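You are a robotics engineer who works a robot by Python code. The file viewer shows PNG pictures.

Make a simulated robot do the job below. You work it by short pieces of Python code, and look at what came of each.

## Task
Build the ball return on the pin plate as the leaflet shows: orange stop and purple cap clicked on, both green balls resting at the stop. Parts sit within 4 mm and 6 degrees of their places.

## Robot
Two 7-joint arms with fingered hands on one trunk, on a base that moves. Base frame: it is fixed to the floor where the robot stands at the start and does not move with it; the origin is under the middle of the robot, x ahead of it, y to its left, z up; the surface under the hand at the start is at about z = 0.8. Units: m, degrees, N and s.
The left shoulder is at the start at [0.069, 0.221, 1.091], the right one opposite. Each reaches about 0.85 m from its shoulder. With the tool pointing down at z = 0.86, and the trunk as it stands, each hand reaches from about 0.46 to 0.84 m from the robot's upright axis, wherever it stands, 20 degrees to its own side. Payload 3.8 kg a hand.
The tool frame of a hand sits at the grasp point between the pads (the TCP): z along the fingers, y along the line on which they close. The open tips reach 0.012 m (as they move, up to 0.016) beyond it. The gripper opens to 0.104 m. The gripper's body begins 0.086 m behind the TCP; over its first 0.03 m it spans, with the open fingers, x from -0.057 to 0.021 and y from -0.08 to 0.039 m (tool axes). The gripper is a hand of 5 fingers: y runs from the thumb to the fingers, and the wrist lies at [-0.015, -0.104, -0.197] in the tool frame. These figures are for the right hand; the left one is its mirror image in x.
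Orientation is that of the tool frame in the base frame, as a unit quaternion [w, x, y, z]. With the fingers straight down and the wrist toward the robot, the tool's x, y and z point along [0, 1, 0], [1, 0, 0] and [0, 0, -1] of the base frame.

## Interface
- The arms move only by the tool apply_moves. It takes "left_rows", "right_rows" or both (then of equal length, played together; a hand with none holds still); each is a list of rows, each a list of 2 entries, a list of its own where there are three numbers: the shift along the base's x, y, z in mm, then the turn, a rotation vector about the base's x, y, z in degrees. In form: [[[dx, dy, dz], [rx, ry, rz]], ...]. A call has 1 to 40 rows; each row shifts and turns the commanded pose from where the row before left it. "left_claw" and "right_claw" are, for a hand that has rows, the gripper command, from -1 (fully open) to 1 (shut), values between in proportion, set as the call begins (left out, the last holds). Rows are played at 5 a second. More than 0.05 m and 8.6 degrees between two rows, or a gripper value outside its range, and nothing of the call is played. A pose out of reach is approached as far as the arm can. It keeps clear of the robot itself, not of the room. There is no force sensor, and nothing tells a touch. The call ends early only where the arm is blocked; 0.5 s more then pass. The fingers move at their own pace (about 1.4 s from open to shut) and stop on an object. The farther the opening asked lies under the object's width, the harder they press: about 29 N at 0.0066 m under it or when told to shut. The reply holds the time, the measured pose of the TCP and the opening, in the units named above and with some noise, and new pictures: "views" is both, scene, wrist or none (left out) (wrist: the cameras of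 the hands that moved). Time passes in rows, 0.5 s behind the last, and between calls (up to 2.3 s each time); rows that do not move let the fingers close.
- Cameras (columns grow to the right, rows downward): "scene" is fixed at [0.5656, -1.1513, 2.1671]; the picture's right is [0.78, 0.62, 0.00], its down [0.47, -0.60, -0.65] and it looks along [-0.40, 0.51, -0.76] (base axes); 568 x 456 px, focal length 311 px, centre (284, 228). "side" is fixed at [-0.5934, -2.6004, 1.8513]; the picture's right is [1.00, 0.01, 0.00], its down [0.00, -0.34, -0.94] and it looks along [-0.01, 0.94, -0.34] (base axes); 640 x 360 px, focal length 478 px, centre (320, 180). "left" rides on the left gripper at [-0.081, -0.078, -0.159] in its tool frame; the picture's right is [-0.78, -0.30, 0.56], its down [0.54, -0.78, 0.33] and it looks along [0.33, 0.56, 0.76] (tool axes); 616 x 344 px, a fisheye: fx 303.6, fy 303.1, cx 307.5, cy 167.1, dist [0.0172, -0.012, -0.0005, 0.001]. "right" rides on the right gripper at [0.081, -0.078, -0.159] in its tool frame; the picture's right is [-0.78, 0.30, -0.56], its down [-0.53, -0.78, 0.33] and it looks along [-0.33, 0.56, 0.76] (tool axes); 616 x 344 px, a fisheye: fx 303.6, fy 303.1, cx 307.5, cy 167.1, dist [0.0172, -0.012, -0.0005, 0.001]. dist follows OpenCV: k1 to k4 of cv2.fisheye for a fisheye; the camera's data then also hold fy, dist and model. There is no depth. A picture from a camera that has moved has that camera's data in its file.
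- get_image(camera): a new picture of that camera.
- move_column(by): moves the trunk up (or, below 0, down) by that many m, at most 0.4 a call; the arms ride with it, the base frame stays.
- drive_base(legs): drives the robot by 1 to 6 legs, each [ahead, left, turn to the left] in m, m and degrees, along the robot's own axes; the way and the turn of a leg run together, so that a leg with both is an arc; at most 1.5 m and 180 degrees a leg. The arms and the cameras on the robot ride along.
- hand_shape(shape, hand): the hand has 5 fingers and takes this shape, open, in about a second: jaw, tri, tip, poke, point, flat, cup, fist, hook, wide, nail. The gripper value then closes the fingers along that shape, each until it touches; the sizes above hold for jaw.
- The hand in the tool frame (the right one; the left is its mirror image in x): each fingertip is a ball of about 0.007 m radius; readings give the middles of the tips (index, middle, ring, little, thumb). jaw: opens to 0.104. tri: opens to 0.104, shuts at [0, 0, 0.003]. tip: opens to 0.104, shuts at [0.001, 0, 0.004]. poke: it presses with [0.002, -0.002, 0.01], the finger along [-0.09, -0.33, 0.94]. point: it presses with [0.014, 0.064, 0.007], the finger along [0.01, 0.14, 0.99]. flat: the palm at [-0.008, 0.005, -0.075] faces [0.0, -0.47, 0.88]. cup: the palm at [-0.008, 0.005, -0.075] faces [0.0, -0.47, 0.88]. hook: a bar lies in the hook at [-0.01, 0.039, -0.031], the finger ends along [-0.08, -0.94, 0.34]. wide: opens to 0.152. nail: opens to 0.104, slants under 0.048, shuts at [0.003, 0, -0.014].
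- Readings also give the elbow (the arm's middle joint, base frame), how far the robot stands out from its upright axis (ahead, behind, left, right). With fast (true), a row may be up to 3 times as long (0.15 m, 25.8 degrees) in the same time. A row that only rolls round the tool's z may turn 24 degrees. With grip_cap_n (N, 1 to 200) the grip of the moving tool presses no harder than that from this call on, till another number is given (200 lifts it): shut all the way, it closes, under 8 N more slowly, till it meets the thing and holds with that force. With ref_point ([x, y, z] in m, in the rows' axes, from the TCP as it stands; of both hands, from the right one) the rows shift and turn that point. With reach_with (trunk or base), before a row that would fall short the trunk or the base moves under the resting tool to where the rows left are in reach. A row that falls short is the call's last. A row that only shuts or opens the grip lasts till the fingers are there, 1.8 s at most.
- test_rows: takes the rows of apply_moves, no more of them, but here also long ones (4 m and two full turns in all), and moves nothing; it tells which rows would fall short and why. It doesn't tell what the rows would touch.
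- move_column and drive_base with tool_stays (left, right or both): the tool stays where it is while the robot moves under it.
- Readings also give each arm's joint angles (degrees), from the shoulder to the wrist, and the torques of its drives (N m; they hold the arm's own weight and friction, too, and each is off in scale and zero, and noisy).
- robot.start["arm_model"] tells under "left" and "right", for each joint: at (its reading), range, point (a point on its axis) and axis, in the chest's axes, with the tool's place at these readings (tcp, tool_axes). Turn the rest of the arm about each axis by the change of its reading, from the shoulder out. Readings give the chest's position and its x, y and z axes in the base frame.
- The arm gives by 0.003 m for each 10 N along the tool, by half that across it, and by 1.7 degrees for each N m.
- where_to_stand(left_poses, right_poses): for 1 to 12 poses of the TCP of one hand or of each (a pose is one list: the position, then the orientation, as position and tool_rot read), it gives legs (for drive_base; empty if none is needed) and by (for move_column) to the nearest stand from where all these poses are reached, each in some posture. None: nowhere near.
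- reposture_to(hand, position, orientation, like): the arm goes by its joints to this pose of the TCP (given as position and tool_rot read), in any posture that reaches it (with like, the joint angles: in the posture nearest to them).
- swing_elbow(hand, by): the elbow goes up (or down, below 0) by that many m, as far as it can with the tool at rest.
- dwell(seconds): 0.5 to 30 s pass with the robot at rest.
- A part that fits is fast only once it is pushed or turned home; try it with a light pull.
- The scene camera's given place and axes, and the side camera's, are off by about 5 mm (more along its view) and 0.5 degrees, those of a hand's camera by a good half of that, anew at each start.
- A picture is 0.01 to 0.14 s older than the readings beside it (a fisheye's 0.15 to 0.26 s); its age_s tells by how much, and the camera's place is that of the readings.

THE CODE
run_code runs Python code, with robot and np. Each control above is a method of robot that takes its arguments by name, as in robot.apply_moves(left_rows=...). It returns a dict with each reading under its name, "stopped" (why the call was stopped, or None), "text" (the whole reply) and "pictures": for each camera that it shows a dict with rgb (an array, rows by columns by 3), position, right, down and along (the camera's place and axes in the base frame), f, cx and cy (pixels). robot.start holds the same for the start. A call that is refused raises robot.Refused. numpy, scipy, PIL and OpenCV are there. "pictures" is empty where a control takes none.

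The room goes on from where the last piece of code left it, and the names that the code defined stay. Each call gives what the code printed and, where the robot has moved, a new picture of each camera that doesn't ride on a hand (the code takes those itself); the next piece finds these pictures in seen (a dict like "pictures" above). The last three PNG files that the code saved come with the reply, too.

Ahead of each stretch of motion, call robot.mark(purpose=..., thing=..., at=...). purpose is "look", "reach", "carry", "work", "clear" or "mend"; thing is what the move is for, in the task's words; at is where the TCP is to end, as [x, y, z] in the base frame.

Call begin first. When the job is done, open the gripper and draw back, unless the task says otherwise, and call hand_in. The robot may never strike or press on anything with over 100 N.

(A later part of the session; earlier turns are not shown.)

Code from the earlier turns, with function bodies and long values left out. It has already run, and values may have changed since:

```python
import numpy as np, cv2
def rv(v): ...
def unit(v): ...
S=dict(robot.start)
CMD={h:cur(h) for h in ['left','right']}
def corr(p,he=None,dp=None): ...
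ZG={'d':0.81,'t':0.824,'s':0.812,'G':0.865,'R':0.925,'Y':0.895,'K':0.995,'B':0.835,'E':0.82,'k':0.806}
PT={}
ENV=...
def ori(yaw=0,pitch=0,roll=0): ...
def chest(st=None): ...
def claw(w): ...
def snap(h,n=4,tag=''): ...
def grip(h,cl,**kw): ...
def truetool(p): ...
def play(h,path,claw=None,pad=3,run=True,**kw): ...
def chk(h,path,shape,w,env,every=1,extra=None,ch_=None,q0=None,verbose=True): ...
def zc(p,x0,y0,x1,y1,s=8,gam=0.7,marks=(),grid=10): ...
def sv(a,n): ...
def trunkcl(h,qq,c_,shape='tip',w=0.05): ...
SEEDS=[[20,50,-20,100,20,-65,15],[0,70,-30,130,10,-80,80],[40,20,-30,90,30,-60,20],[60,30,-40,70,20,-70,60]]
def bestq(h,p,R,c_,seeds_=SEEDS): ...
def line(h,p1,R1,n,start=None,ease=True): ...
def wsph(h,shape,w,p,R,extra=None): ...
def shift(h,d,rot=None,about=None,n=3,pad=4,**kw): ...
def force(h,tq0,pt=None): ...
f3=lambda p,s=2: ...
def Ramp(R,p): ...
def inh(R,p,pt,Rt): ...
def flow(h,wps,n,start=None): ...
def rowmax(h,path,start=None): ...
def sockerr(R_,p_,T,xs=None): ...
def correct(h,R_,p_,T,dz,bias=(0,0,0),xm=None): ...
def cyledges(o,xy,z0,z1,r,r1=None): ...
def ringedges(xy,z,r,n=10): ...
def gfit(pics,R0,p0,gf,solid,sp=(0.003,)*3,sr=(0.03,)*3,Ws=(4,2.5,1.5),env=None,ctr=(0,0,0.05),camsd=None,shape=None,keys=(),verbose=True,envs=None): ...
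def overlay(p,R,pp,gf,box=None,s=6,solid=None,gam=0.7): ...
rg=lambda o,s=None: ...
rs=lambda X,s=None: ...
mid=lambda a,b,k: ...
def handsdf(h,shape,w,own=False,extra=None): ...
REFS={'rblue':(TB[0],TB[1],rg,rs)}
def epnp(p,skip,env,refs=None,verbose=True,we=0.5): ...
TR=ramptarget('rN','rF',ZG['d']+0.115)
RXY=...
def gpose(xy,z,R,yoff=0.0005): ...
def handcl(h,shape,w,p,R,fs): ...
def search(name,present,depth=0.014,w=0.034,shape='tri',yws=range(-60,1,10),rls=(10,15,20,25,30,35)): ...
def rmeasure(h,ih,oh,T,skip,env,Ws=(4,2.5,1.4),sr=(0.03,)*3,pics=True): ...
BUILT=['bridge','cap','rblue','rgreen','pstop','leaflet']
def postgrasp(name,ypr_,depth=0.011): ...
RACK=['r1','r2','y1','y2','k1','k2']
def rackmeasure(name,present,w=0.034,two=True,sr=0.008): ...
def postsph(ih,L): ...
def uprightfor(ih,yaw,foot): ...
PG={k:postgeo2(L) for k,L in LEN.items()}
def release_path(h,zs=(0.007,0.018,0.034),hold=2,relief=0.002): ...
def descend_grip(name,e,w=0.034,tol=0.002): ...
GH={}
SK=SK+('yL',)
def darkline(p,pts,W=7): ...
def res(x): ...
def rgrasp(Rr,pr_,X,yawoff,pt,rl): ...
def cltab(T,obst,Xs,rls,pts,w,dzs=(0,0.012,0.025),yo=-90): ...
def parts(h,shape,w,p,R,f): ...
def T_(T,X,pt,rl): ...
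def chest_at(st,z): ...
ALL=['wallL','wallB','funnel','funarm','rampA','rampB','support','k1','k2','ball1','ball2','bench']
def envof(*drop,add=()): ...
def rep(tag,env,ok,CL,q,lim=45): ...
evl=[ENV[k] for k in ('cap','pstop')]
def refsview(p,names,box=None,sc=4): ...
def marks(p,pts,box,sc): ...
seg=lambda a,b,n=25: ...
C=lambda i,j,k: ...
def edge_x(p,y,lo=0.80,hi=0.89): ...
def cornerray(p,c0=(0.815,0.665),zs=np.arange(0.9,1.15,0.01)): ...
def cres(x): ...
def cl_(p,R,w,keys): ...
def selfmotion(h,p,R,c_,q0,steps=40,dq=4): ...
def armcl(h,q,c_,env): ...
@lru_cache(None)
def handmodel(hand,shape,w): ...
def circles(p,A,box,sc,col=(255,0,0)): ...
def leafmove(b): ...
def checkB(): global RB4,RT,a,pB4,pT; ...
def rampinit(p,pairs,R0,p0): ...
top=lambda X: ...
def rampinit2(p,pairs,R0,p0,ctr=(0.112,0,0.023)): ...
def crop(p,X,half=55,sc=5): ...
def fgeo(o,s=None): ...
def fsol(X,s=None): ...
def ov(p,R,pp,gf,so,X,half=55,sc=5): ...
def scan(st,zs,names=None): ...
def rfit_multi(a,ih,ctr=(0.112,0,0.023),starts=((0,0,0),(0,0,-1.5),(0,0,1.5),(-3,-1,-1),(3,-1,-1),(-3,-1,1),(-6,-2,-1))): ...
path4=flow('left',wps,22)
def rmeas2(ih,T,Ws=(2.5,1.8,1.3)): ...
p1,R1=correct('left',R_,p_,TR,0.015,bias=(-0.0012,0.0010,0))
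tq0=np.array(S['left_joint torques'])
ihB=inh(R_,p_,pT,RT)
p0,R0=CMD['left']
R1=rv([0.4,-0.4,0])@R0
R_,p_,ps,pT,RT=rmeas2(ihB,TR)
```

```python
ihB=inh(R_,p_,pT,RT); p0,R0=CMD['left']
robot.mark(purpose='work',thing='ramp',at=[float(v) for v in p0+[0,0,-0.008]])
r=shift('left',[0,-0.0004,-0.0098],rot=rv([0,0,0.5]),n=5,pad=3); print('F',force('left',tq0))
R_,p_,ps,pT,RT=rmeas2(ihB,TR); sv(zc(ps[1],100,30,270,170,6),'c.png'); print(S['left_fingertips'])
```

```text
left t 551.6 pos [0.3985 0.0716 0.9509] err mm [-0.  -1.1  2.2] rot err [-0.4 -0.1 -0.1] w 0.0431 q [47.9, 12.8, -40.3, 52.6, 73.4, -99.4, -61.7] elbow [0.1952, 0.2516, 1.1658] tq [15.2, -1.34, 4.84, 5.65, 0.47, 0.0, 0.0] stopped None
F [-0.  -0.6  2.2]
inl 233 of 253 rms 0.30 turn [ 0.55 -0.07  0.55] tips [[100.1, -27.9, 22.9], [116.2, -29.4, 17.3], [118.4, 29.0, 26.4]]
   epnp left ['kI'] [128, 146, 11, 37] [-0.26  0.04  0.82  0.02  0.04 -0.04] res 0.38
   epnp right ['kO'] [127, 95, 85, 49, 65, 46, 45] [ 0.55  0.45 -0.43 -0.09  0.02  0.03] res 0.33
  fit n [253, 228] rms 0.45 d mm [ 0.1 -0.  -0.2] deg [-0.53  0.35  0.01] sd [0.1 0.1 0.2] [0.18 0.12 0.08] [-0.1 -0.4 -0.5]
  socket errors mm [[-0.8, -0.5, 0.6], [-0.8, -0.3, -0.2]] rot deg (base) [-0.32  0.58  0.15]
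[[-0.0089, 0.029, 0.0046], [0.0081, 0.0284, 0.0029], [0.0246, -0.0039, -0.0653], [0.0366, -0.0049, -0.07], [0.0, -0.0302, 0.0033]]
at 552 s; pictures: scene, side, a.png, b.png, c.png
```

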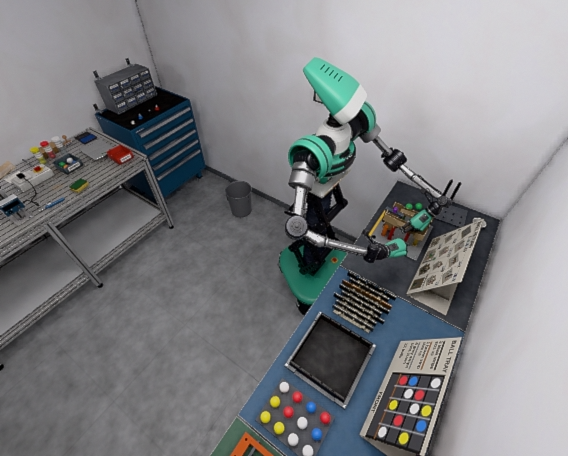

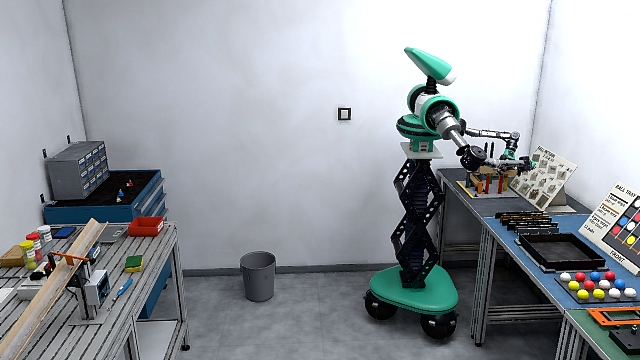

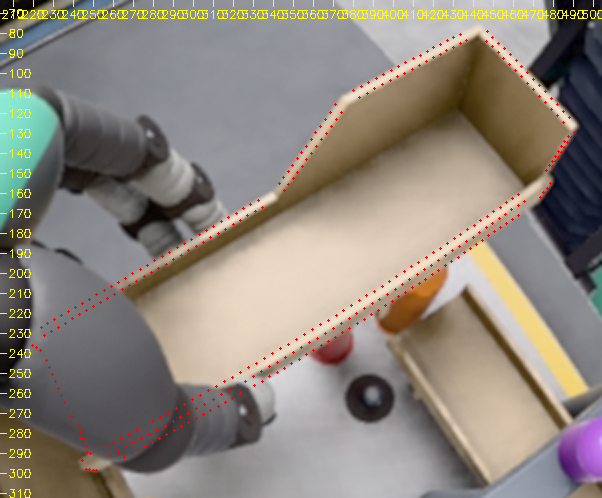

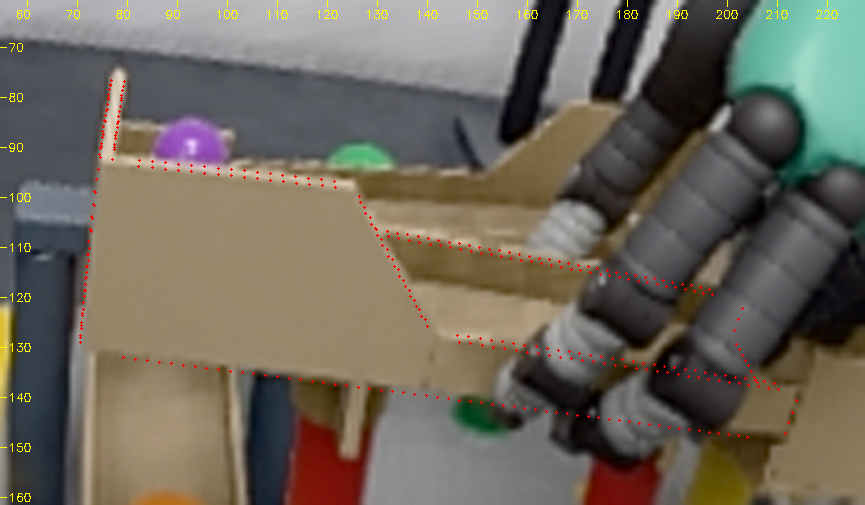

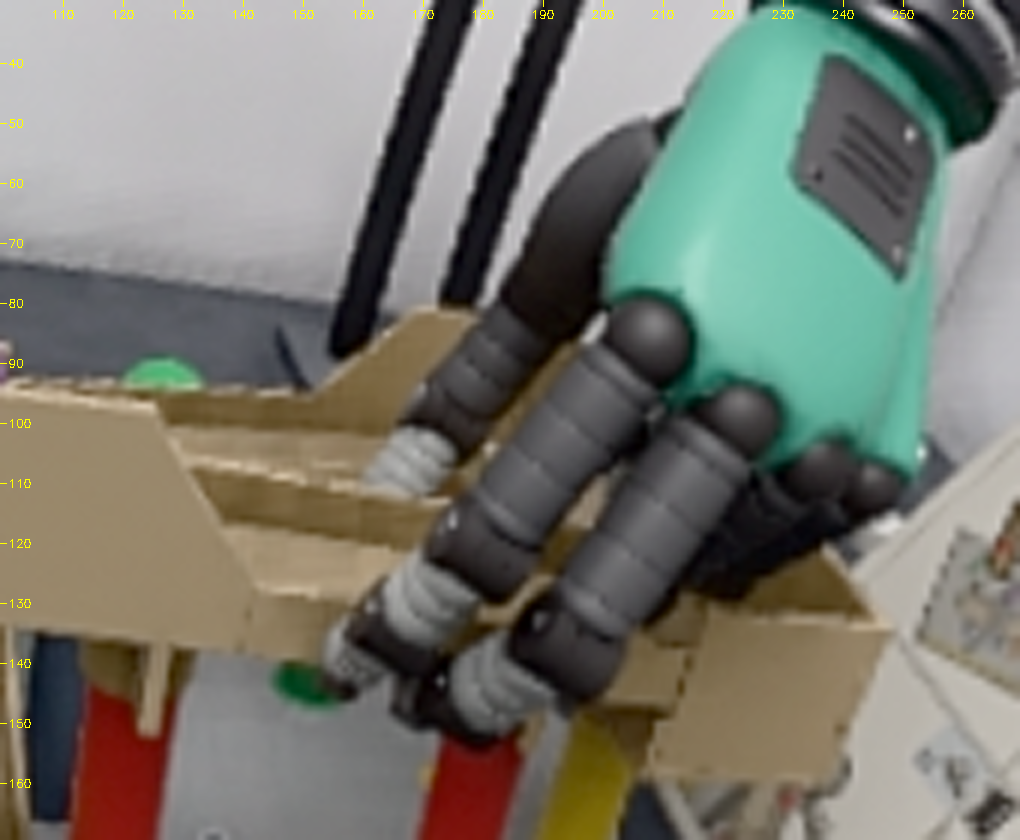

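```python
ENV['rred']=Ramp(*TR); BUILT.append('rred'); ALL.remove('rampB')
camT=np.array([-0.081,-0.078,-0.159]); c6=chest()
def seen_frac(cam,pin,keys):
    P=np.r_[PT[pin],ZG['d']+0.013]; d=unit(cam-P); n=unit(np.array([-d[1],d[0],0])); f=unit(np.r_[d[:2],0]); ok=[]
    for o in (n*0.01,-n*0.01,f*0.01,(f+n)*0.007,(f-n)*0.007):
        X=P+o+np.linspace(0.02,0.7,140)[:,None]*(cam-P-o); ok.append(min(ENV[k](X).min() for k in keys)>0.0005)
    return sum(ok)
keys=['rred','rblue','bridge','cap','pstop','prN','prF','rgreen']
for pin in ('kI','kO'):
    print(pin,'  (foot seen /5, hand clearance mm, arm score)'); yws=(-40,-60,-80,-100,-120,-140); print('      ',*['%12d'%y for y in yws])
    for rl in (-20,-10,0,10,20):
        o=[]
        for yw in yws:
            R=ori(yw,0,rl); p,_=gpose(PT[pin],ZG['d']+0.188-0.012,R); c=handcl('left','tri',0.032,p,R,[ENV[k] for k in ('rred','cap','ryel')]); b=bestq('left',p,R,c6,SEEDS[:2])
            o.append('%d c%3.0f s%3.0f '%(seen_frac(p+R@camT,pin,keys),c*1000,b[0] if b else -1))
        print('  %4d'%rl,*o)
print('right camera now',[seen_frac(corr(ps[1])['position'],k,keys) for k in ('kI','kO')],corr(ps[1])['position'])
for name,pres in (('k2',['k1','k2']),('k1',['k1','k2']),('k1',['k1']),('k2',['k2'])): search(name,pres,depth=0.012,w=0.032,yws=range(-80,41,20),rls=(-20,-10,0,10,20))
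```

```text
kI   (foot seen /5, hand clearance mm, arm score)
                -40          -60          -80         -100         -120         -140
   -20 3 c 18 s 32  4 c 17 s 42  5 c 17 s 39  5 c 12 s 29  5 c 10 s 21  5 c 15 s 15 
   -10 2 c 20 s 26  2 c 19 s 34  3 c 18 s 43  5 c 13 s 35  5 c 13 s 27  5 c 17 s 20 
     0 1 c 21 s 21  1 c 21 s 27  2 c 16 s 35  3 c 14 s 43  5 c 15 s 33  5 c 18 s 25 
    10 0 c 20 s 17  0 c 19 s 21  1 c 15 s 28  2 c 16 s 36  3 c 17 s 40  5 c 15 s 29 
    20 0 c 19 s 15  0 c 15 s 16  0 c 13 s 21  1 c 17 s 29  2 c 17 s 37  5 c 12 s 35 
kO   (foot seen /5, hand clearance mm, arm score)
                -40          -60          -80         -100         -120         -140
   -20 5 c 15 s 18  5 c 17 s 27  5 c  8 s 37  5 c -0 s 36  3 c -5 s 28  0 c -7 s 22 
   -10 5 c 15 s 14  5 c 18 s 21  5 c 10 s 29  5 c  1 s 38  5 c -5 s 33  2 c -7 s 27 
     0 5 c 15 s 11  5 c 19 s 15  5 c 11 s 22  5 c  2 s 29  5 c -5 s 37  5 c -7 s 31 
    10 5 c 15 s 10  5 c 19 s 11  5 c 11 s 16  5 c  3 s 22  5 c -5 s 30  5 c -7 s 37 
    20 5 c 15 s  7  5 c 19 s  4  5 c 11 s 11  5 c  3 s 16  5 c -5 s 24  5 c -8 s 32 
right camera now [np.int64(2), np.int64(5)] [ 0.311  -0.2508  1.1314]
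k2 ['k1', 'k2']
  roll\yaw  -80  -60  -40  -20    0   20   40
       -20  -59  -76  -79  -65  -37   -1    1
       -10  -55  -62  -55  -35   -4    0    6
         0  -52  -47  -30   -3    1    1    8
        10  -48  -32   -5    5   -0    2   11
        20  -45  -17    9    0   -1    4   12
k1 ['k1', 'k2']
  roll\yaw  -80  -60  -40  -20    0   20   40
       -20  -55  -73  -75  -62  -34   -2    5
       -10  -52  -59  -52  -32   -6   -5    2
         0  -49  -44  -27   -3   -9   -8   -0
        10  -45  -29   -2   -0  -10   -9   -3
        20  -42  -14    8    2   -8   -7   -6
k1 ['k1']
  roll\yaw  -80  -60  -40  -20    0   20   40
       -20  -55  -73  -75  -62  -34    3    6
       -10  -52  -59  -52  -32   -1   15   17
         0  -49  -44  -27    0   32   29   27
        10  -45  -29   -2   32   48   38   34
        20  -42  -14   23   59   58   48   43
k2 ['k2']
  roll\yaw  -80  -60  -40  -20    0   20   40
       -20  -59  -76  -79  -65  -37   -0    3
       -10  -55  -62  -55  -35   -4   12   14
         0  -52  -47  -30   -3   29   26   24
        10  -48  -32   -5   29   45   35   31
        20  -45  -17   20   56   55   45   39
at 552 s; pictures: none, as the robot has not moved
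```

```python
for name,pres in (('k1',['k1','k2']),('k2',['k1','k2']),('k2',['k2'])):
    fs=[ENV[k] for k in pres if k!=name]+[ENV['wallL']]; yws=range(20,101,10); print(name,pres,'   (hand mm/arm score)'); print('      ',*['%7d'%y for y in yws])
    for rl in (-15,-10,-5,0):
        o=[]
        for yw in yws:
            R=ori(yw,0,rl); p,_=gpose(RXY[name],0.808+0.188-0.012,R); c=min(handcl('left','tri',0.032,p+[0,0,dz],R,fs) for dz in (0,0.02,0.04)); b=bestq('left',p,R,c6)
            o.append('%3.0f/%3.0f'%(c*1000,b[0] if b else -1))
        print('  %4d'%rl,*o)
```

```text
k1 ['k1', 'k2']    (hand mm/arm score)
            20      30      40      50      60      70      80      90     100
   -15  -4/  6  -1/ 15   4/ 23   9/ 31  14/ 39  17/ 42  18/ 36  20/ 32  24/ 29
   -10  -5/ 13  -2/ 21   2/ 28   8/ 35  13/ 41  17/ 38  19/ 32  20/ 29  23/ 26
    -5  -7/ 20  -3/ 26   1/ 31   6/ 36  12/ 40  17/ 34  20/ 32  20/ 26  23/ 23
     0  -8/ 26  -4/ 28  -0/ 33   5/ 38  11/ 37  16/ 34  21/ 29  21/ 24  22/ 21
k2 ['k1', 'k2']    (hand mm/arm score)
            20      30      40      50      60      70      80      90     100
   -15  -0/  4   1/ 14   4/ 22   8/ 30  14/ 38  15/ 45  13/ 42   7/ 37   4/ 33
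   -10   0/ 11   3/ 20   6/ 27  10/ 34  15/ 42  16/ 42  15/ 39  10/ 34   8/ 31
    -5   1/ 18   3/ 25   7/ 32  12/ 39  17/ 44  18/ 41  17/ 36  14/ 32  12/ 30
     0   1/ 25   4/ 31   8/ 38  13/ 44  18/ 42  20/ 39  18/ 34  18/ 31  16/ 28
k2 ['k2']    (hand mm/arm score)
            20      30      40      50      60      70      80      90     100
   -15   6/  4   6/ 14   8/ 22  13/ 30  17/ 38  15/ 45  15/ 42  17/ 37  21/ 33
   -10  12/ 11  12/ 20  14/ 27  18/ 34  19/ 42  16/ 42  16/ 39  17/ 34  20/ 31
    -5  19/ 18  19/ 25  20/ 32  22/ 39  21/ 44  18/ 41  17/ 36  17/ 32  20/ 30
     0  26/ 25  24/ 31  24/ 38  25/ 44  24/ 42  20/ 39  18/ 34  18/ 31  19/ 28
at 552 s; pictures: none, as the robot has not moved
```

```python
ihB=inh(R_,p_,pT,RT)
r=shift('left',[0,0,-0.0015],rot=rv([0,-0.4,0]),n=2,pad=2); print('F',force('left',tq0))
R_,p_,ps,pT,RT=rmeas2(ihB,TR)
GH['k']=0.188-0.012
pg,Rg=postgrasp('k1',(65,0,-10),0.012); p0,R0=CMD['left']
rp=release_path('left',zs=(0.009,0.021,0.038),hold=2,relief=0.003)
wp=[(p0+[0.004,0.02,0.08],mid(R0,ori(-60,0,-15),0.3)),(np.array([0.43,0.25,1.08]),ori(-20,0,-10)),(np.array([0.45,0.43,1.085]),ori(45,0,-10)),(pg+[-0.004,-0.012,0.07],Rg),(pg+[0,0,0.04],Rg)]
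pathK=flow('left',wp,34,start=rp[-1]); print(rowmax('left',pathK,rp[-1])); envP=envof()
ok,CL,q=chk('left',rp[2:],'tri',0.06,envP,verbose=False); rep('rel',envP,ok,CL,q)
ok,CL,q=chk('left',pathK+line('left',pg,Rg,3,start=pathK[-1]),'tri',0.034,envP,every=5,q0=q); rep('go',envP,ok,CL,q)
print(play('left',rp[4:]+pathK+[(pg,Rg)],run=False,pad=0)['text'][:60])
```

```text
left t 552.5 pos [0.3983 0.0717 0.9509] err mm [-0.2 -1.   3.7] rot err [-0.1 -0.2 -0.2] w 0.0431 q [47.7, 13.1, -40.3, 53.4, 73.3, -99.3, -61.5] elbow [0.1916, 0.2522, 1.1674] tq [14.77, -0.29, 3.93, 5.43, 0.46, 0.05, 0.0] stopped None
F [ 0.1 -0.7  3.1]
inl 234 of 253 rms 0.29 turn [0.42 0.03 0.28] tips [[100.0, -27.9, 22.7], [116.2, -29.5, 17.2], [119.0, 29.6, 26.4]]
   epnp left ['kI'] [133, 149, 8, 7, 36] [-0.42 -0.46  0.12  0.1   0.06 -0.02] res 0.39
   epnp right ['kO'] [127, 94, 88, 49, 63, 46, 46] [ 0.96  0.39 -0.3  -0.09 -0.    0.01] res 0.34
  fit n [254, 227] rms 0.43 d mm [ 0.1 -0.  -0.2] deg [-0.44  0.29  0.  ] sd [0.1 0.1 0.2] [0.18 0.12 0.08] [-0.2  0.1 -1. ]
  socket errors mm [[-0.9, -0.2, 0.5], [-1.0, 0.3, -0.3]] rot deg (base) [-0.24  0.55  0.33]
(np.float64(0.0188), np.float64(7.0))
rel True [  48.   15.  -39.   59.   75. -102.  -57.] m12 {'prF': 34, 'prN': 41, 'ryel': 10, 'rred': 4}
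0 True [  48.   16.  -38.   61.   75. -102.  -55.] [0.399  0.075  0.9916] {'rred': 19}
5 True [ 42.  24. -31.  78.  76. -99. -41.] [0.4043 0.1021 1.0346] {}
10 True [ 31.  36. -19.  96.  71. -89. -20.] [0.4166 0.1672 1.0651] {}
15 True [ 16.  45.  -5. 108.  59. -77.   5.] [0.4309 0.2568 1.0804] {}
20 True [ 10.  47.   3. 110.  41. -78.  32.] [0.4407 0.3484 1.0839] {}
25 True [ 14.  46.   4. 104.  25. -85.  53.] [0.4506 0.434  1.0849] {}
30 True [ 19.  44.   1.  91.  15. -85.  63.] [0.4622 0.5002 1.0601] {}
35 True [ 18.  41.  -0.  83.  12. -76.  64.] [0.4669 0.515  0.9993] {'wallL': 20, 'k1': 7, 'k2': 15}
36 True [ 17.  41.  -1.  82.  12. -74.  65.] [0.4669 0.515  0.9876] {'wallL': 20, 'k1': 7, 'k2': 15}
go True [ 17.  41.  -1.  82.  12. -74.  65.] m40 {'wallL': 20, 'k1': 7, 'k2': 15, 'ryel': 43, 'rred': 19}
every row is in reach
left fingertips at the last pose, as n
at 553 s; pictures: scene, side, a.png, b.png
```

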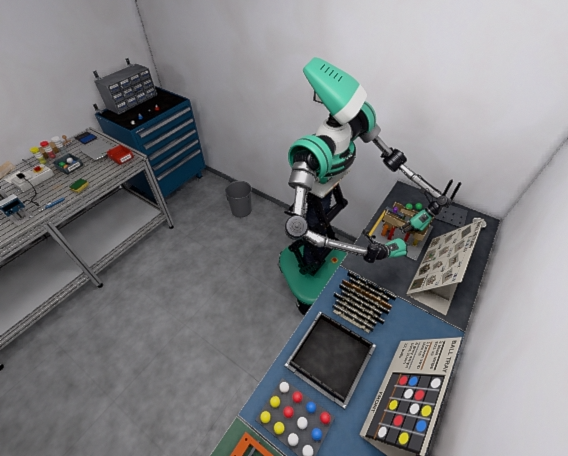

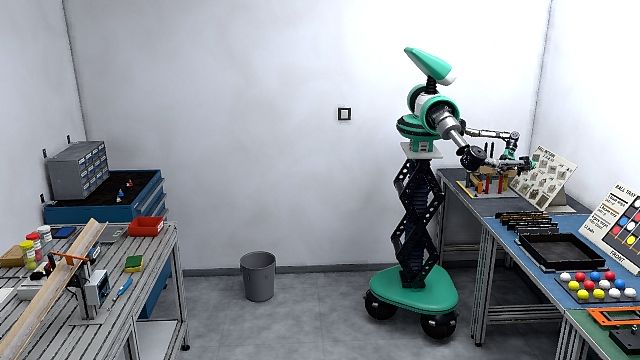

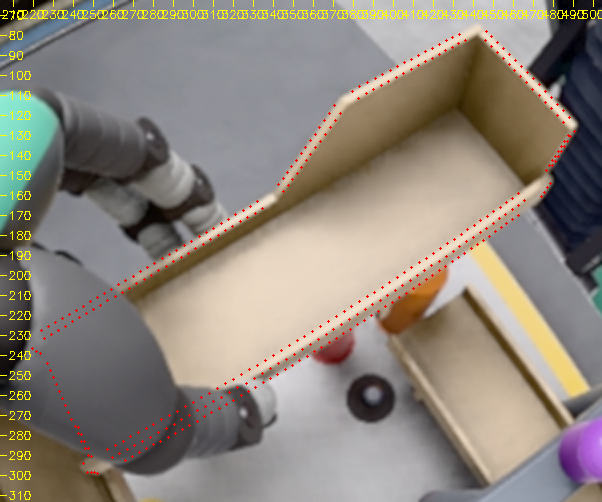

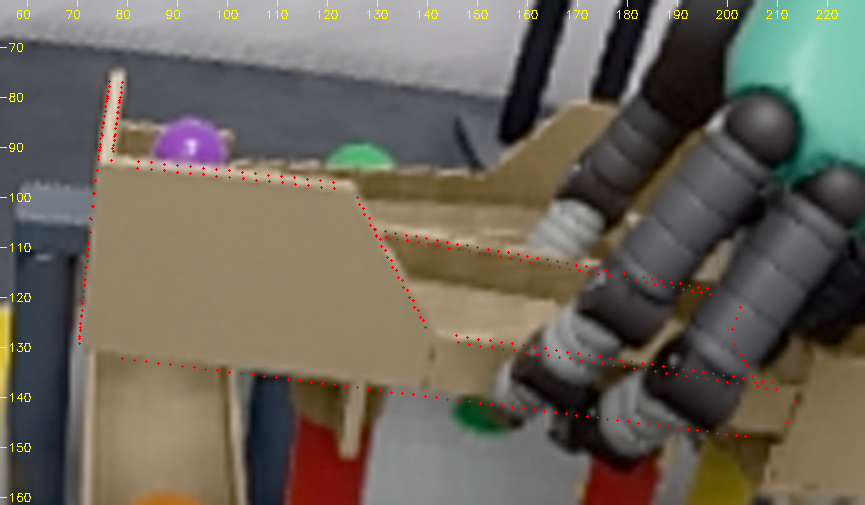

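```python
robot.mark(purpose='clear',thing='ramp',at=[float(v) for v in rp[-1][0]])
r=play('left',rp,claw=claw(0.062),pad=0)
robot.mark(purpose='reach',thing='black post',at=[float(v) for v in pg])
r=play('left',pathK[:4],pad=0) if False else None
r=play('left',[(p,R) for p,R in pathK],claw=claw(0.062),pad=0) if False else None
# the fingers narrow only once they are above the ramp walls (they are 38 mm up already)
A=wsph('left','tri',0.034,*rp[-1]); print('narrowed fingers over ramp',(ENV['rred'](A[:,:3])-A[:,3]).min())
assert (ENV['rred'](A[:,:3])-A[:,3]).min()>0.008
r=play('left',pathK,claw=claw(0.034),pad=3)
b=snap('right',3); epnp(b,SK,[ENV['cap'],ENV['pstop'],ENV['rred']])
Ry_,py_,ob,_=gfit([b],*TR,rg,rs,sp=(0.002,0.002,0.002),sr=(0.015,0.015,0.015),Ws=(2,1.3),ctr=(0.105,0,0.025)); sockerr(Ry_,py_,TR)
sv(overlay(b,*TR,rg,solid=rs),'a.png'); REFS['rred']=(TR[0],TR[1],rg,rs)
ps,R_,p_,pT,RT,e=rackmeasure('k1',RACK,two=False); sv(f3(ps[0]),'b.png'); sv(overlay(ps[0],R_,p_,PG['k'][0],solid=PG['k'][1]),'c.png')
```

```text
left t 554.0 pos [0.3991 0.0723 0.9872] err mm [ 0.6 -0.4  2. ] rot err [ 0.2  0.1 -0. ] w 0.0636 q [48.3, 14.6, -38.9, 59.2, 74.4, -102.8, -56.8] elbow [0.1919, 0.2582, 1.1705] tq [16.37, -1.67, 5.35, 6.31, 0.79, -0.06, 0.04] stopped None
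narrowed fingers over ramp 0.01252376480718085
left t 561.6 pos [0.4683 0.5164 1.0296] err mm [1.4 1.4 2. ] rot err [ 0.6 -0.  -0.1] w 0.0329 q [18.7, 43.2, 0.1, 86.1, 13.7, -79.5, 63.6] elbow [0.0581, 0.4009, 1.1526] tq [11.06, 9.85, 6.56, 6.98, -0.48, 0.59, 0.15] stopped None
   epnp right ['kO'] [122, 100, 148, 54, 62, 48, 188] [ 0.33  0.41 -0.25 -0.16  0.04  0.08] res 0.38
  fit n [339] rms 0.57 d mm [0.1 1.1 0.1] deg [-0.2   0.57 -0.11] sd [0.1 0.7 0.4] [0.22 0.15 0.23] []
  socket errors mm [[-0.1, 1.1, 0.5], [-0.1, 0.9, -0.4]] rot deg (base) [-0.2   0.57 -0.11]
  fit n [116] rms 0.40 d mm [-2.6 -1.2 -1.5] deg [-0.09 -0.18  0.  ] sd [0.2 0.6 1.8] [0.22 0.1  0.01] []
  grasp point [0.4645 0.5142 0.9835] - tips centre [ -3.4  -2.4 -41.8] in tool [ 9.2 -3.5 44.5]
at 562 s; pictures: scene, side, a.png, b.png, c.png
```

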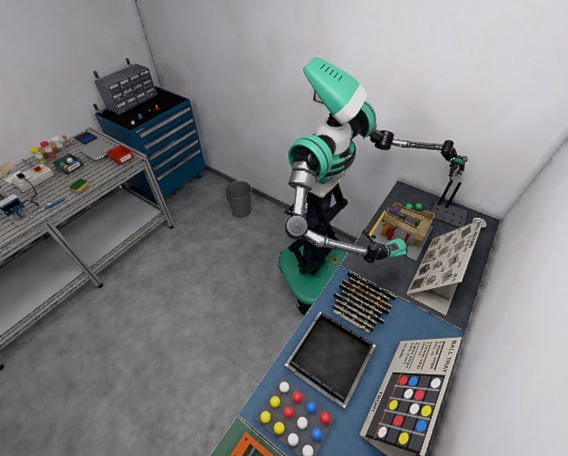

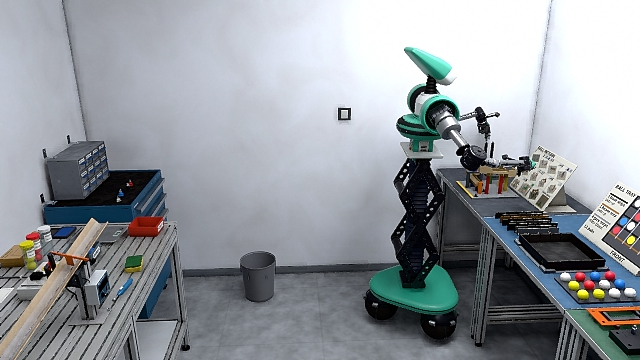

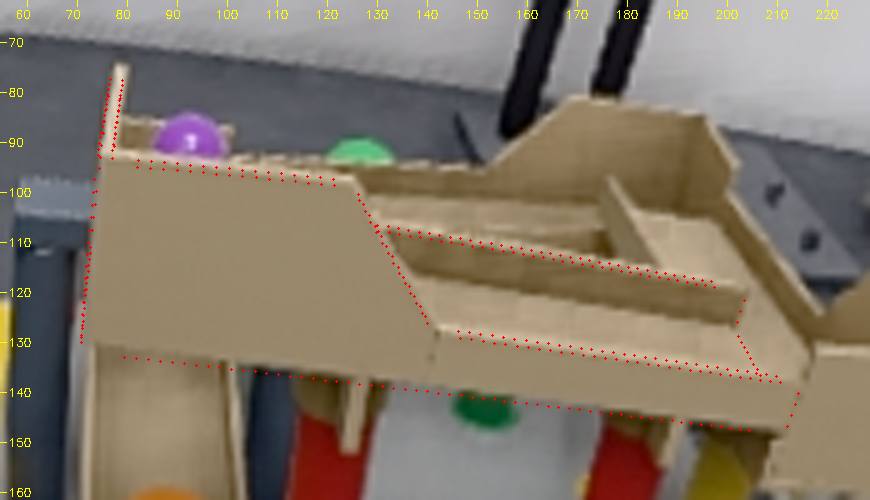

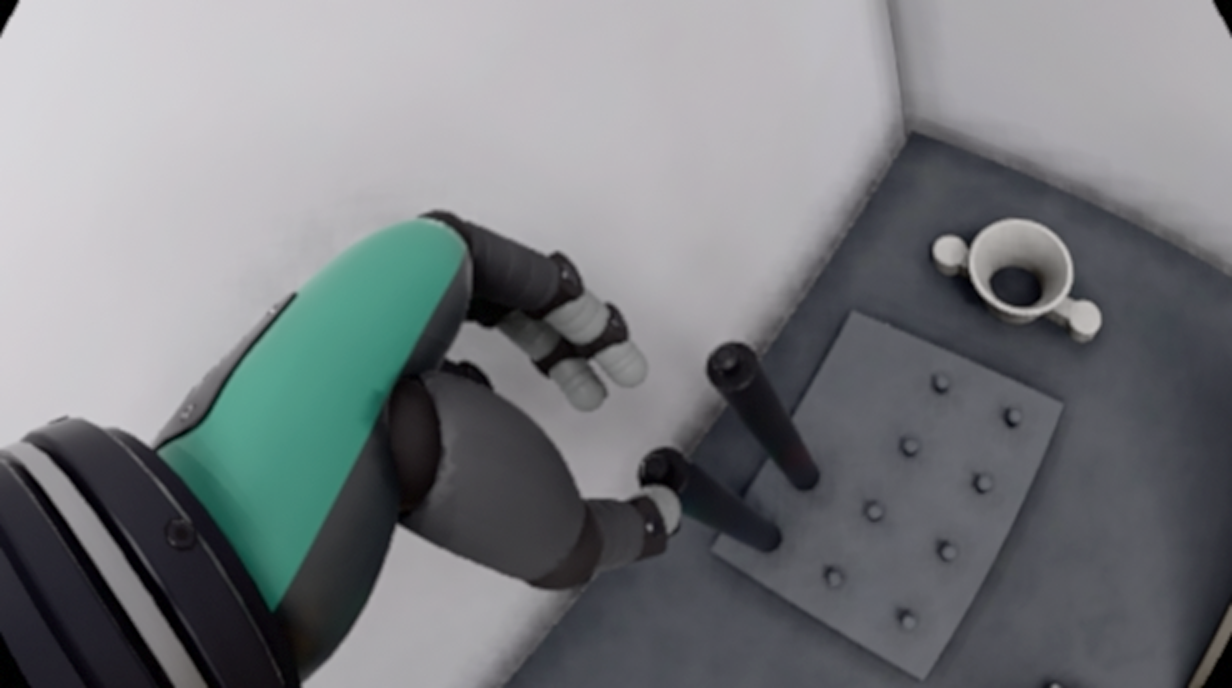

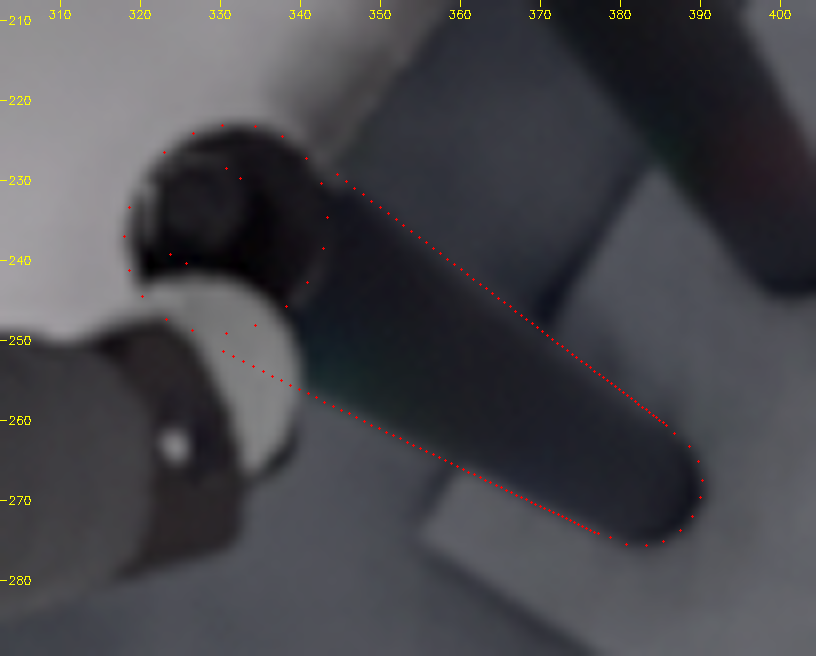

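```python
KH_pic=ps[0]; GH['k']=0.188-0.011
out=descend_grip('k1',e); print(out is not None)
a=snap('left',2); sv(f3(a),'b.png')
```

```text
left t 563.5 pos [0.4637 0.5118 0.9873] err mm [ 0.2 -0.8  1.5] rot err [ 0.6 -0.  -0.1] w 0.0329 q [15.8, 41.0, -0.6, 83.7, 11.3, -74.5, 65.5] elbow [0.0503, 0.393, 1.139] tq [11.48, 9.26, 6.21, 6.63, -0.48, 0.56, 0.1] stopped None
  fit n [91, 131] rms 0.62 d mm [-1.8 -3.3  6.4] deg [0.39 0.17 0.  ] sd [0.2 0.4 0.7] [0.17 0.08 0.01] []
  grasp point [0.4665 0.5107 0.9914] - tips centre [ 1.7 -1.9  8.8] in tool [-3.8 -0.4 -4.6]
not centred
False
at 564 s; pictures: scene, side, b.png
```

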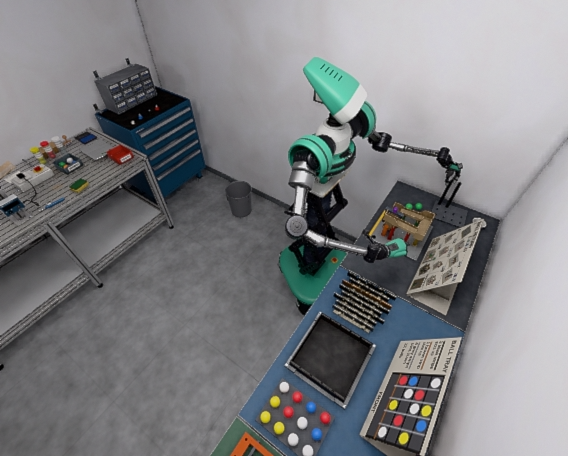

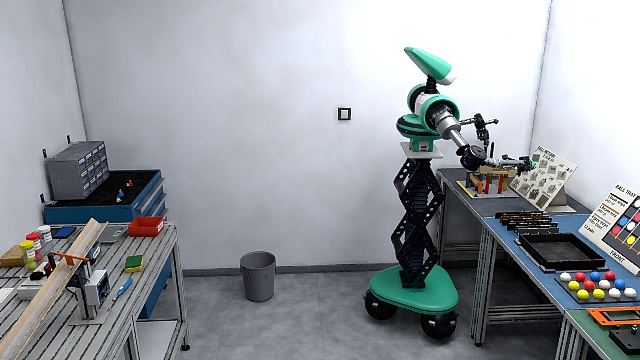

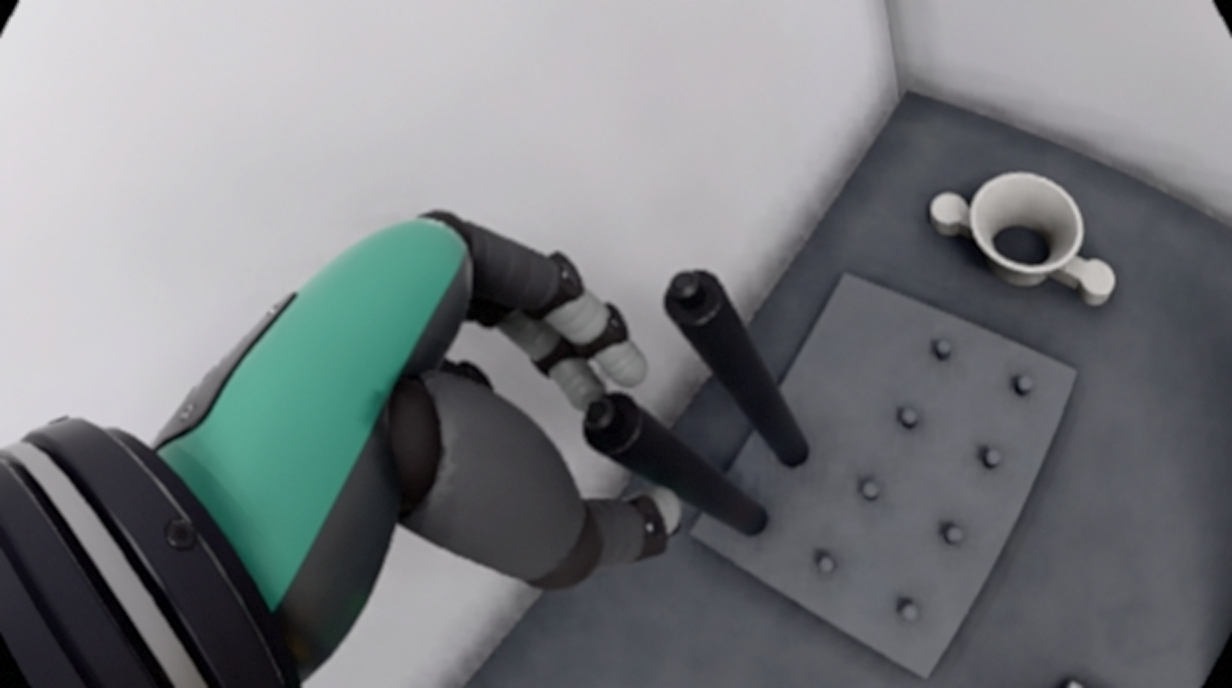

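```python
a=snap('left',4); b=snap('right',4); epnp(b,SK,[ENV['pstop'],ENV['cap'],handsdf('left','tri',0.034)])
def kgeo(o,s): return PG['k'][0](o,None)*[1,1,s['L']/0.188]
ksol=lambda X,s=None:PG['k'][1](X,None)
for nm in ('k1','k2'):
    for pics_ in ([a],[a,KH_pic]):
        Rk,pk,ob,sh=gfit(pics_,np.eye(3),np.r_[RXY[nm],0.808]+[-0.0025,-0.001,0],kgeo,ksol,sp=(0.002,0.002,0.0007),sr=(0.006,0.006,0.0001),Ws=(3,2,1.5),envs=[[handsdf('left','tri',0.034,True)]]*2 if len(pics_)==1 else None,ctr=(0,0,0.01),shape=dict(L=0.188),keys=('L',))
        pT,RT=truetool(a)[:2]; top_=pk+Rk[:,2]*sh['L']; print(nm,len(pics_),sh,'top',top_.round(4),'top-tips',((top_-pT-RT@[0,0.0005,0.0037])*1000).round(1))
ps,R_,p_,pT,RT,e=rackmeasure('k1',RACK,two=False)
sv(overlay(ps[0],R_,p_,PG['k'][0],solid=PG['k'][1]),'c.png')
sv(refsview(b,[(np.eye(3),np.r_[RXY[k],0.808],*PG['k']) for k in ('k1','k2')],(140,0,220,100),9),'a.png')
```

```text
epnp right ['kO'] [125, 100, 143, 54, 62, 48, 190, 247] [-0.19  1.79 -0.79 -0.02  0.12  0.11] res 0.41
  fit n [124] rms 0.41 d mm [-0.   0.4 -0.8] deg [-0.84 -0.17 -0.  ] sd [0.2 0.5 1.2] [0.39 0.09 0.01] [-3.9]
k1 1 {'L': np.float64(0.18414571359342785)} top [0.4647 0.5172 0.9913] top-tips [-0.1  4.5  8.7]
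  fit n [120, 112] rms 0.43 d mm [-0.2  0.  -1. ] deg [-1.   -0.18 -0.  ] sd [0.1 0.4 1.4] [0.36 0.08 0.01] [-4.1]
k1 2 {'L': np.float64(0.18387043040723292)} top [0.4645 0.5173 0.9909] top-tips [-0.3  4.6  8.2]
  fit n [139] rms 0.39 d mm [ 0.7  1.3 -1. ] deg [-0.88  0.33  0.  ] sd [0.2 0.5 1.5] [0.41 0.15 0.01] [-6.6]
k2 1 {'L': np.float64(0.18135495125754167)} top [0.5122 0.5247 0.9884] top-tips [47.5 12.   5.7]
  fit n [139, 136] rms 0.43 d mm [ 0.6  1.1 -1.5] deg [-1.34  0.43  0.  ] sd [0.2 0.5 2. ] [0.4  0.14 0.01] [-8.3]
k2 2 {'L': np.float64(0.17971615791016154)} top [0.5124 0.5258 0.9862] top-tips [47.6 13.1  3.6]
  fit n [127] rms 0.51 d mm [-2.6 -0.  -3.9] deg [-0.44 -0.07 -0.  ] sd [0.2 0.5 1.4] [0.21 0.07 0.01] []
  grasp point [0.4649 0.5165 0.9811] - tips centre [ 0.1  3.8 -1.5] in tool [1.7 4.  5. ]
at 564 s; pictures: c.png, a.png
```

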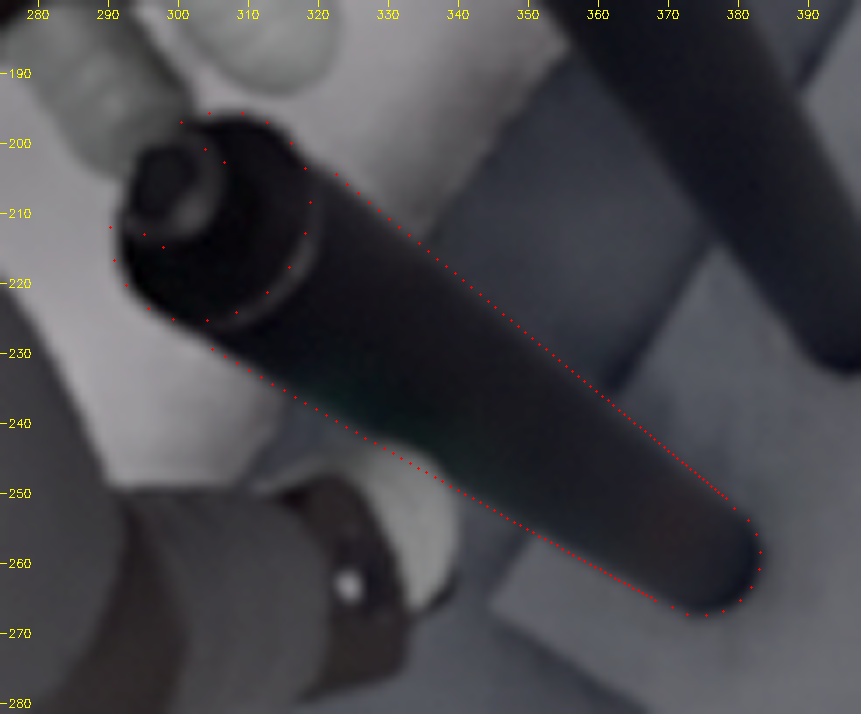

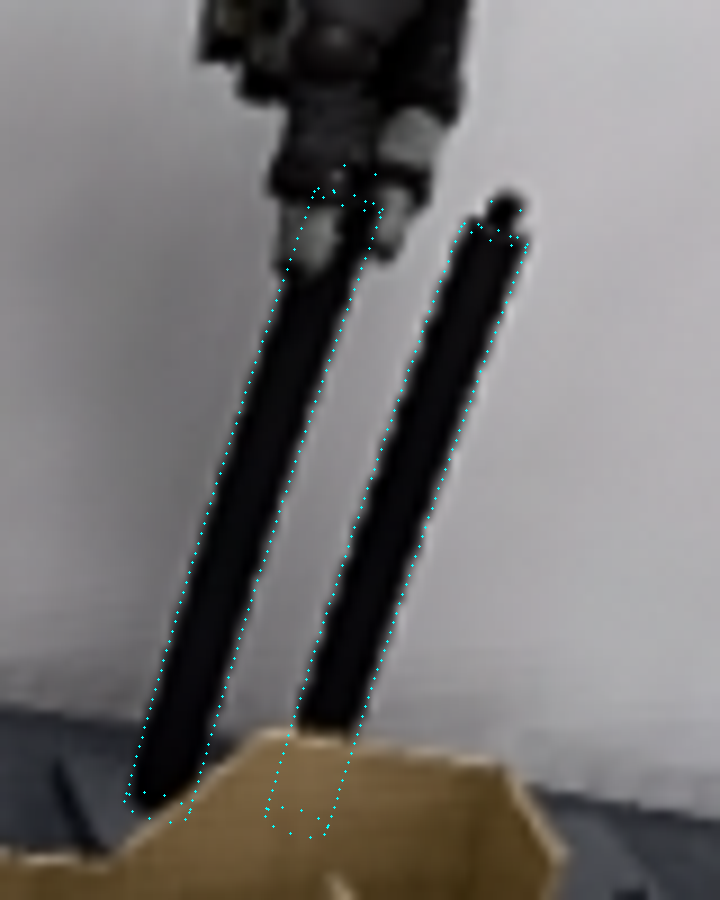

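```python
KS=dict(r=0.0095)
def kgeo(o,s=None):
    r=(s or KS)['r']; z=np.zeros(2); L=0.188
    return np.array(cyledges(o,z,0.002,L-0.002,r)+ringedges(z,L,r-0.0002,10)+ringedges(z,0.0002,r-0.0002,10)+cyledges(o,z,L+0.001,L+0.009,r-0.0055))
ksol=lambda X,s=None:(lambda rr:((rr<0.0087)&(X[...,2]>0)&(X[...,2]<0.1875))|((rr<0.0036)&(X[...,2]>0.187)&(X[...,2]<0.199)))(np.hypot(X[...,0],X[...,1]))
for nm in ('k1','k2'):
    Rk,pk,ob,sh=gfit([a],np.eye(3),np.r_[RXY[nm],0.808]+[-0.0025,-0.001,0],kgeo,ksol,sp=(0.002,0.002,0.0001),sr=(0.006,0.006,0.0001),Ws=(3,2,1.5),envs=[[handsdf('left','tri',0.034,True)]],ctr=(0,0,0.01),shape=KS,keys=('r',))
    pT,RT=truetool(a)[:2]; g=pk+Rk[:,2]*0.177; print(nm,sh,g.round(4),'grasp-tips',((g-pT-RT@[0,0.0005,0.0037])*1000).round(1),'in tool',(RT.T@(g-pT)*1000).round(1))
    if nm=='k2': gK2=g
```

```text
fit n [129] rms 0.28 d mm [-0.  -0.7  0. ] deg [-0.2  -0.04 -0.  ] sd [0.2 0.4 0.1] [0.14 0.07 0.01] [0.]
k1 {'r': np.float64(0.009536880118687665)} [0.4651 0.514  0.985 ] grasp-tips [0.3 1.4 2.4] in tool [-0.1  1.9  1.3]
  fit n [150] rms 0.32 d mm [0.3 0.1 0. ] deg [0.04 0.02 0.  ] sd [0.2 0.3 0.1] [0.14 0.07 0.01] [0.1]
k2 {'r': np.float64(0.009614605824196784)} [0.5109 0.5207 0.985 ] grasp-tips [46.1  8.1  2.4] in tool [-38.2  27.4   8.1]
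at 564 s; pictures: none, as the robot has not moved
```

```python
KS=dict(r=0.00955); PG['k']=(kgeo,ksol); GH['k']=0.1746
grip('left',claw(0.002),grip_cap_n=11)
a=snap('left',4); hk=handsdf('left','tri',0.018,True)
R_,p_,ob,_=gfit([a],np.eye(3),np.array([0.4652,0.5135,0.808]),kgeo,ksol,sp=(0.001,0.001,0.0001),sr=(0.015,0.015,0.0001),Ws=(3,2,1.5),envs=[[hk]],ctr=(0,0,0.01))
pT,RT=truetool(a)[:2]; IHp=inh(R_,p_,pT,RT); print('grasp in tool',(RT.T@(p_+R_[:,2]*GH['k']-pT)*1000).round(1)); RACK.remove('k1'); ALL.remove('k1')
assert S['left_grip_width']>0.009
pp,Rp=uprightfor(IHp,-100,np.r_[PT['kI'],ZG['d']]); p0,R0=CMD['left']; tq0=np.array(S['left_joint torques'])
robot.mark(purpose='carry',thing='black post',at=pp.tolist())
play('left',[(p0+[0,0,z],R0) for z in (0.003,0.008,0.016,0.027,0.04)],pad=2)
def kmeas1(ih):
    a=snap('left',4); pT,RT=truetool(a)[:2]
    R_,p_,ob,_=gfit([a],RT@ih[0],pT+RT@ih[1],kgeo,ksol,sp=(0.0008,0.0008,0.0003),sr=(0.04,0.04,0.0001),Ws=(7,4,2.5,1.5),envs=[[hk]+[ENV[k] for k in RACK]],ctr=(0,0,GH['k']))
    print('  axis',R_[:,2].round(3),'foot',p_.round(4),a['tips'][[0,1,4]].tolist()); sv(overlay(a,R_,p_,kgeo,solid=ksol),'c.png'); return R_,p_,pT,RT
R_,p_,pT,RT=kmeas1(IHp); IHp=inh(R_,p_,pT,RT)
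```

```text
grip 0.01 [[-0.0092, 0.0127, 0.0049], [0.0082, 0.0129, 0.0043], [0.0246, -0.0072, -0.0572], [0.0361, -0.0082, -0.0629], [-0.0005, -0.0137, 0.0034]] None
  fit n [123] rms 0.35 d mm [ 0.2 -0.7 -0. ] deg [-0.   -0.37 -0.  ] sd [0.2 0.4 0.1] [0.15 0.09 0.01] []
grasp in tool [0.7 0.3 4.1]
left t 566.4 pos [0.4647 0.5124 1.0267] err mm [ 1.2 -0.2  0.9] rot err [ 0.6 -0.  -0.1] w 0.0091 q [17.5, 43.5, 0.2, 87.3, 13.9, -79.6, 64.5] elbow [0.0548, 0.4054, 1.1523] tq [12.02, 9.99, 6.29, 6.52, -0.56, 0.72, 0.08] stopped None
  fit n [106] rms 0.39 d mm [0.8 1.2 0.1] deg [-1.05  1.06  0.  ] sd [0.1 0.3 0.3] [0.16 0.08 0.01] []
  axis [0.013 0.021 1.   ] foot [0.4636 0.5101 0.8475] [[-0.0092, 0.0127, 0.0049], [0.0082, 0.0129, 0.0043], [0.0013, -0.0138, 0.0031]]
at 566 s; pictures: scene, side, c.png
```

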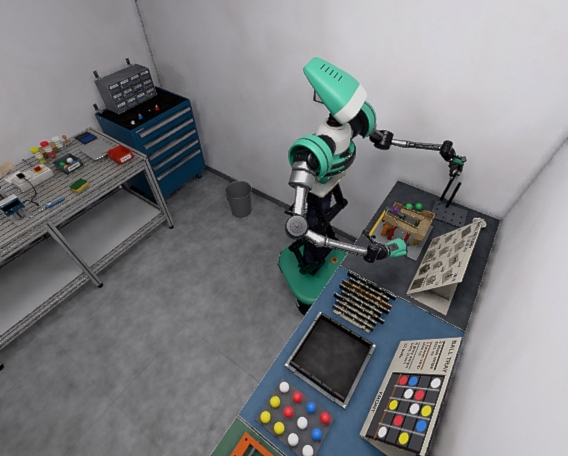

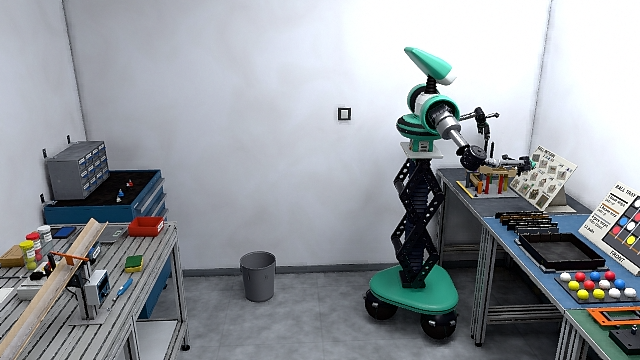

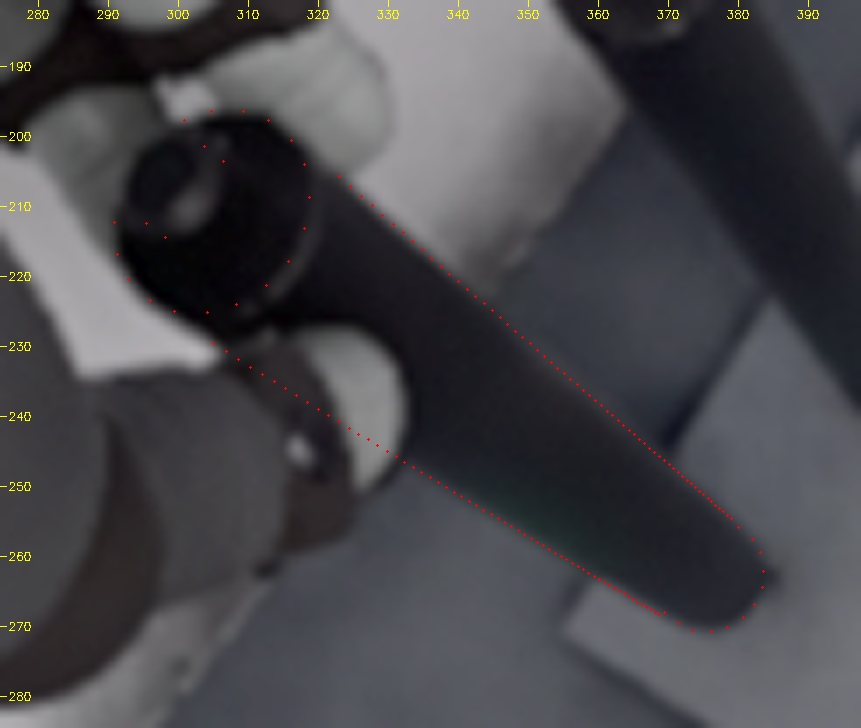

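```python
def kpose(ih,yaw,foot): return uprightfor(ih,yaw,np.array(foot,float))
p0,R0=CMD['left']; kI=np.r_[PT['kI'],ZG['d']]; kO=np.r_[PT['kO'],ZG['d']]; sphK=postsph(IHp,0.188)
wp=[kpose(IHp,55,(0.452,0.485,0.875)),kpose(IHp,0,(0.41,0.36,0.93)),kpose(IHp,-45,(0.392,0.245,0.932)),kpose(IHp,-78,(0.387,0.17,0.915)),kpose(IHp,-97,(0.372,0.135,0.865)),kpose(IHp,-100,kI+[0.011,0.009,0.024])]
pathC=flow('left',wp,38); print(rowmax('left',pathC)); envK=envof(add=['pins'])
ok,CL,q=chk('left',pathC,'tri',0.018,envK,every=3,extra=sphK); rep('carry',envK,ok,CL,q); print(trunkcl('left',q,chest()))
print(play('left',pathC+[kpose(IHp,-100,kI)],run=False,pad=0)['text'][:60])
```

```text
(np.float64(0.0164), np.float64(6.2))
0 True [ 17.  44.   1.  88.  15. -80.  64.] [0.4619 0.509  1.0296] {'wallL': 27}
3 True [ 13.  46.   3.  95.  18. -80.  60.] [0.4543 0.4922 1.0469] {}
6 True [  8.  48.   6. 102.  25. -78.  53.] [0.4442 0.4673 1.0645] {}
9 True [  3.  51.  10. 107.  36. -76.  42.] [0.4318 0.4361 1.0837] {}
12 True [  0.  53.  14. 111.  48. -74.  29.] [0.4188 0.3996 1.1008] {}
15 True [  1.  54.  13. 112.  61. -74.  13.] [0.4077 0.3581 1.1088] {}
18 True [  5.  55.   8. 111.  72. -75.  -2.] [0.3989 0.3114 1.11  ] {}
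21 True [ 15.  53.  -2. 109.  80. -79. -16.] [0.3924 0.2634 1.1106] {'rgreen': 24}
24 True [ 25.  48. -12. 104.  85. -86. -29.] [0.3894 0.2187 1.1081] {}
27 True [ 33.  42. -20.  97.  87. -93. -41.] [0.3876 0.1798 1.0972] {'bridge': 28}
30 True [ 37.  37. -26.  92.  87. -97. -51.] [0.3822 0.1549 1.0752] {'bridge': 22}
33 True [ 37.  34. -30.  89.  86. -99. -60.] [0.3725 0.1369 1.0438] {'bridge': 27, 'rred': 29}
36 True [ 35.  33. -32.  89.  85. -97. -62.] [0.3593 0.1213 1.0182] {'rblue': 19, 'rred': 15, 'pins': 18}
37 True [ 34.  33. -33.  90.  84. -97. -63.] [0.3559 0.1178 1.0122] {'rblue': 15, 'prN': 27, 'rred': 12, 'pins': 11}
carry True [ 34.  33. -33.  90.  84. -97. -63.] m18 {'wallL': 27, 'k2': 31, 'bench': 30, 'bridge': 22, 'rblue': 15, 'rgreen': 23, 'pstop': 40, 'prN': 27, 'rred': 12, 'pins': 11}
0.1530112159488502
every row is in reach
left fingertips at the last pose, as n
at 566 s; pictures: scene, side
```

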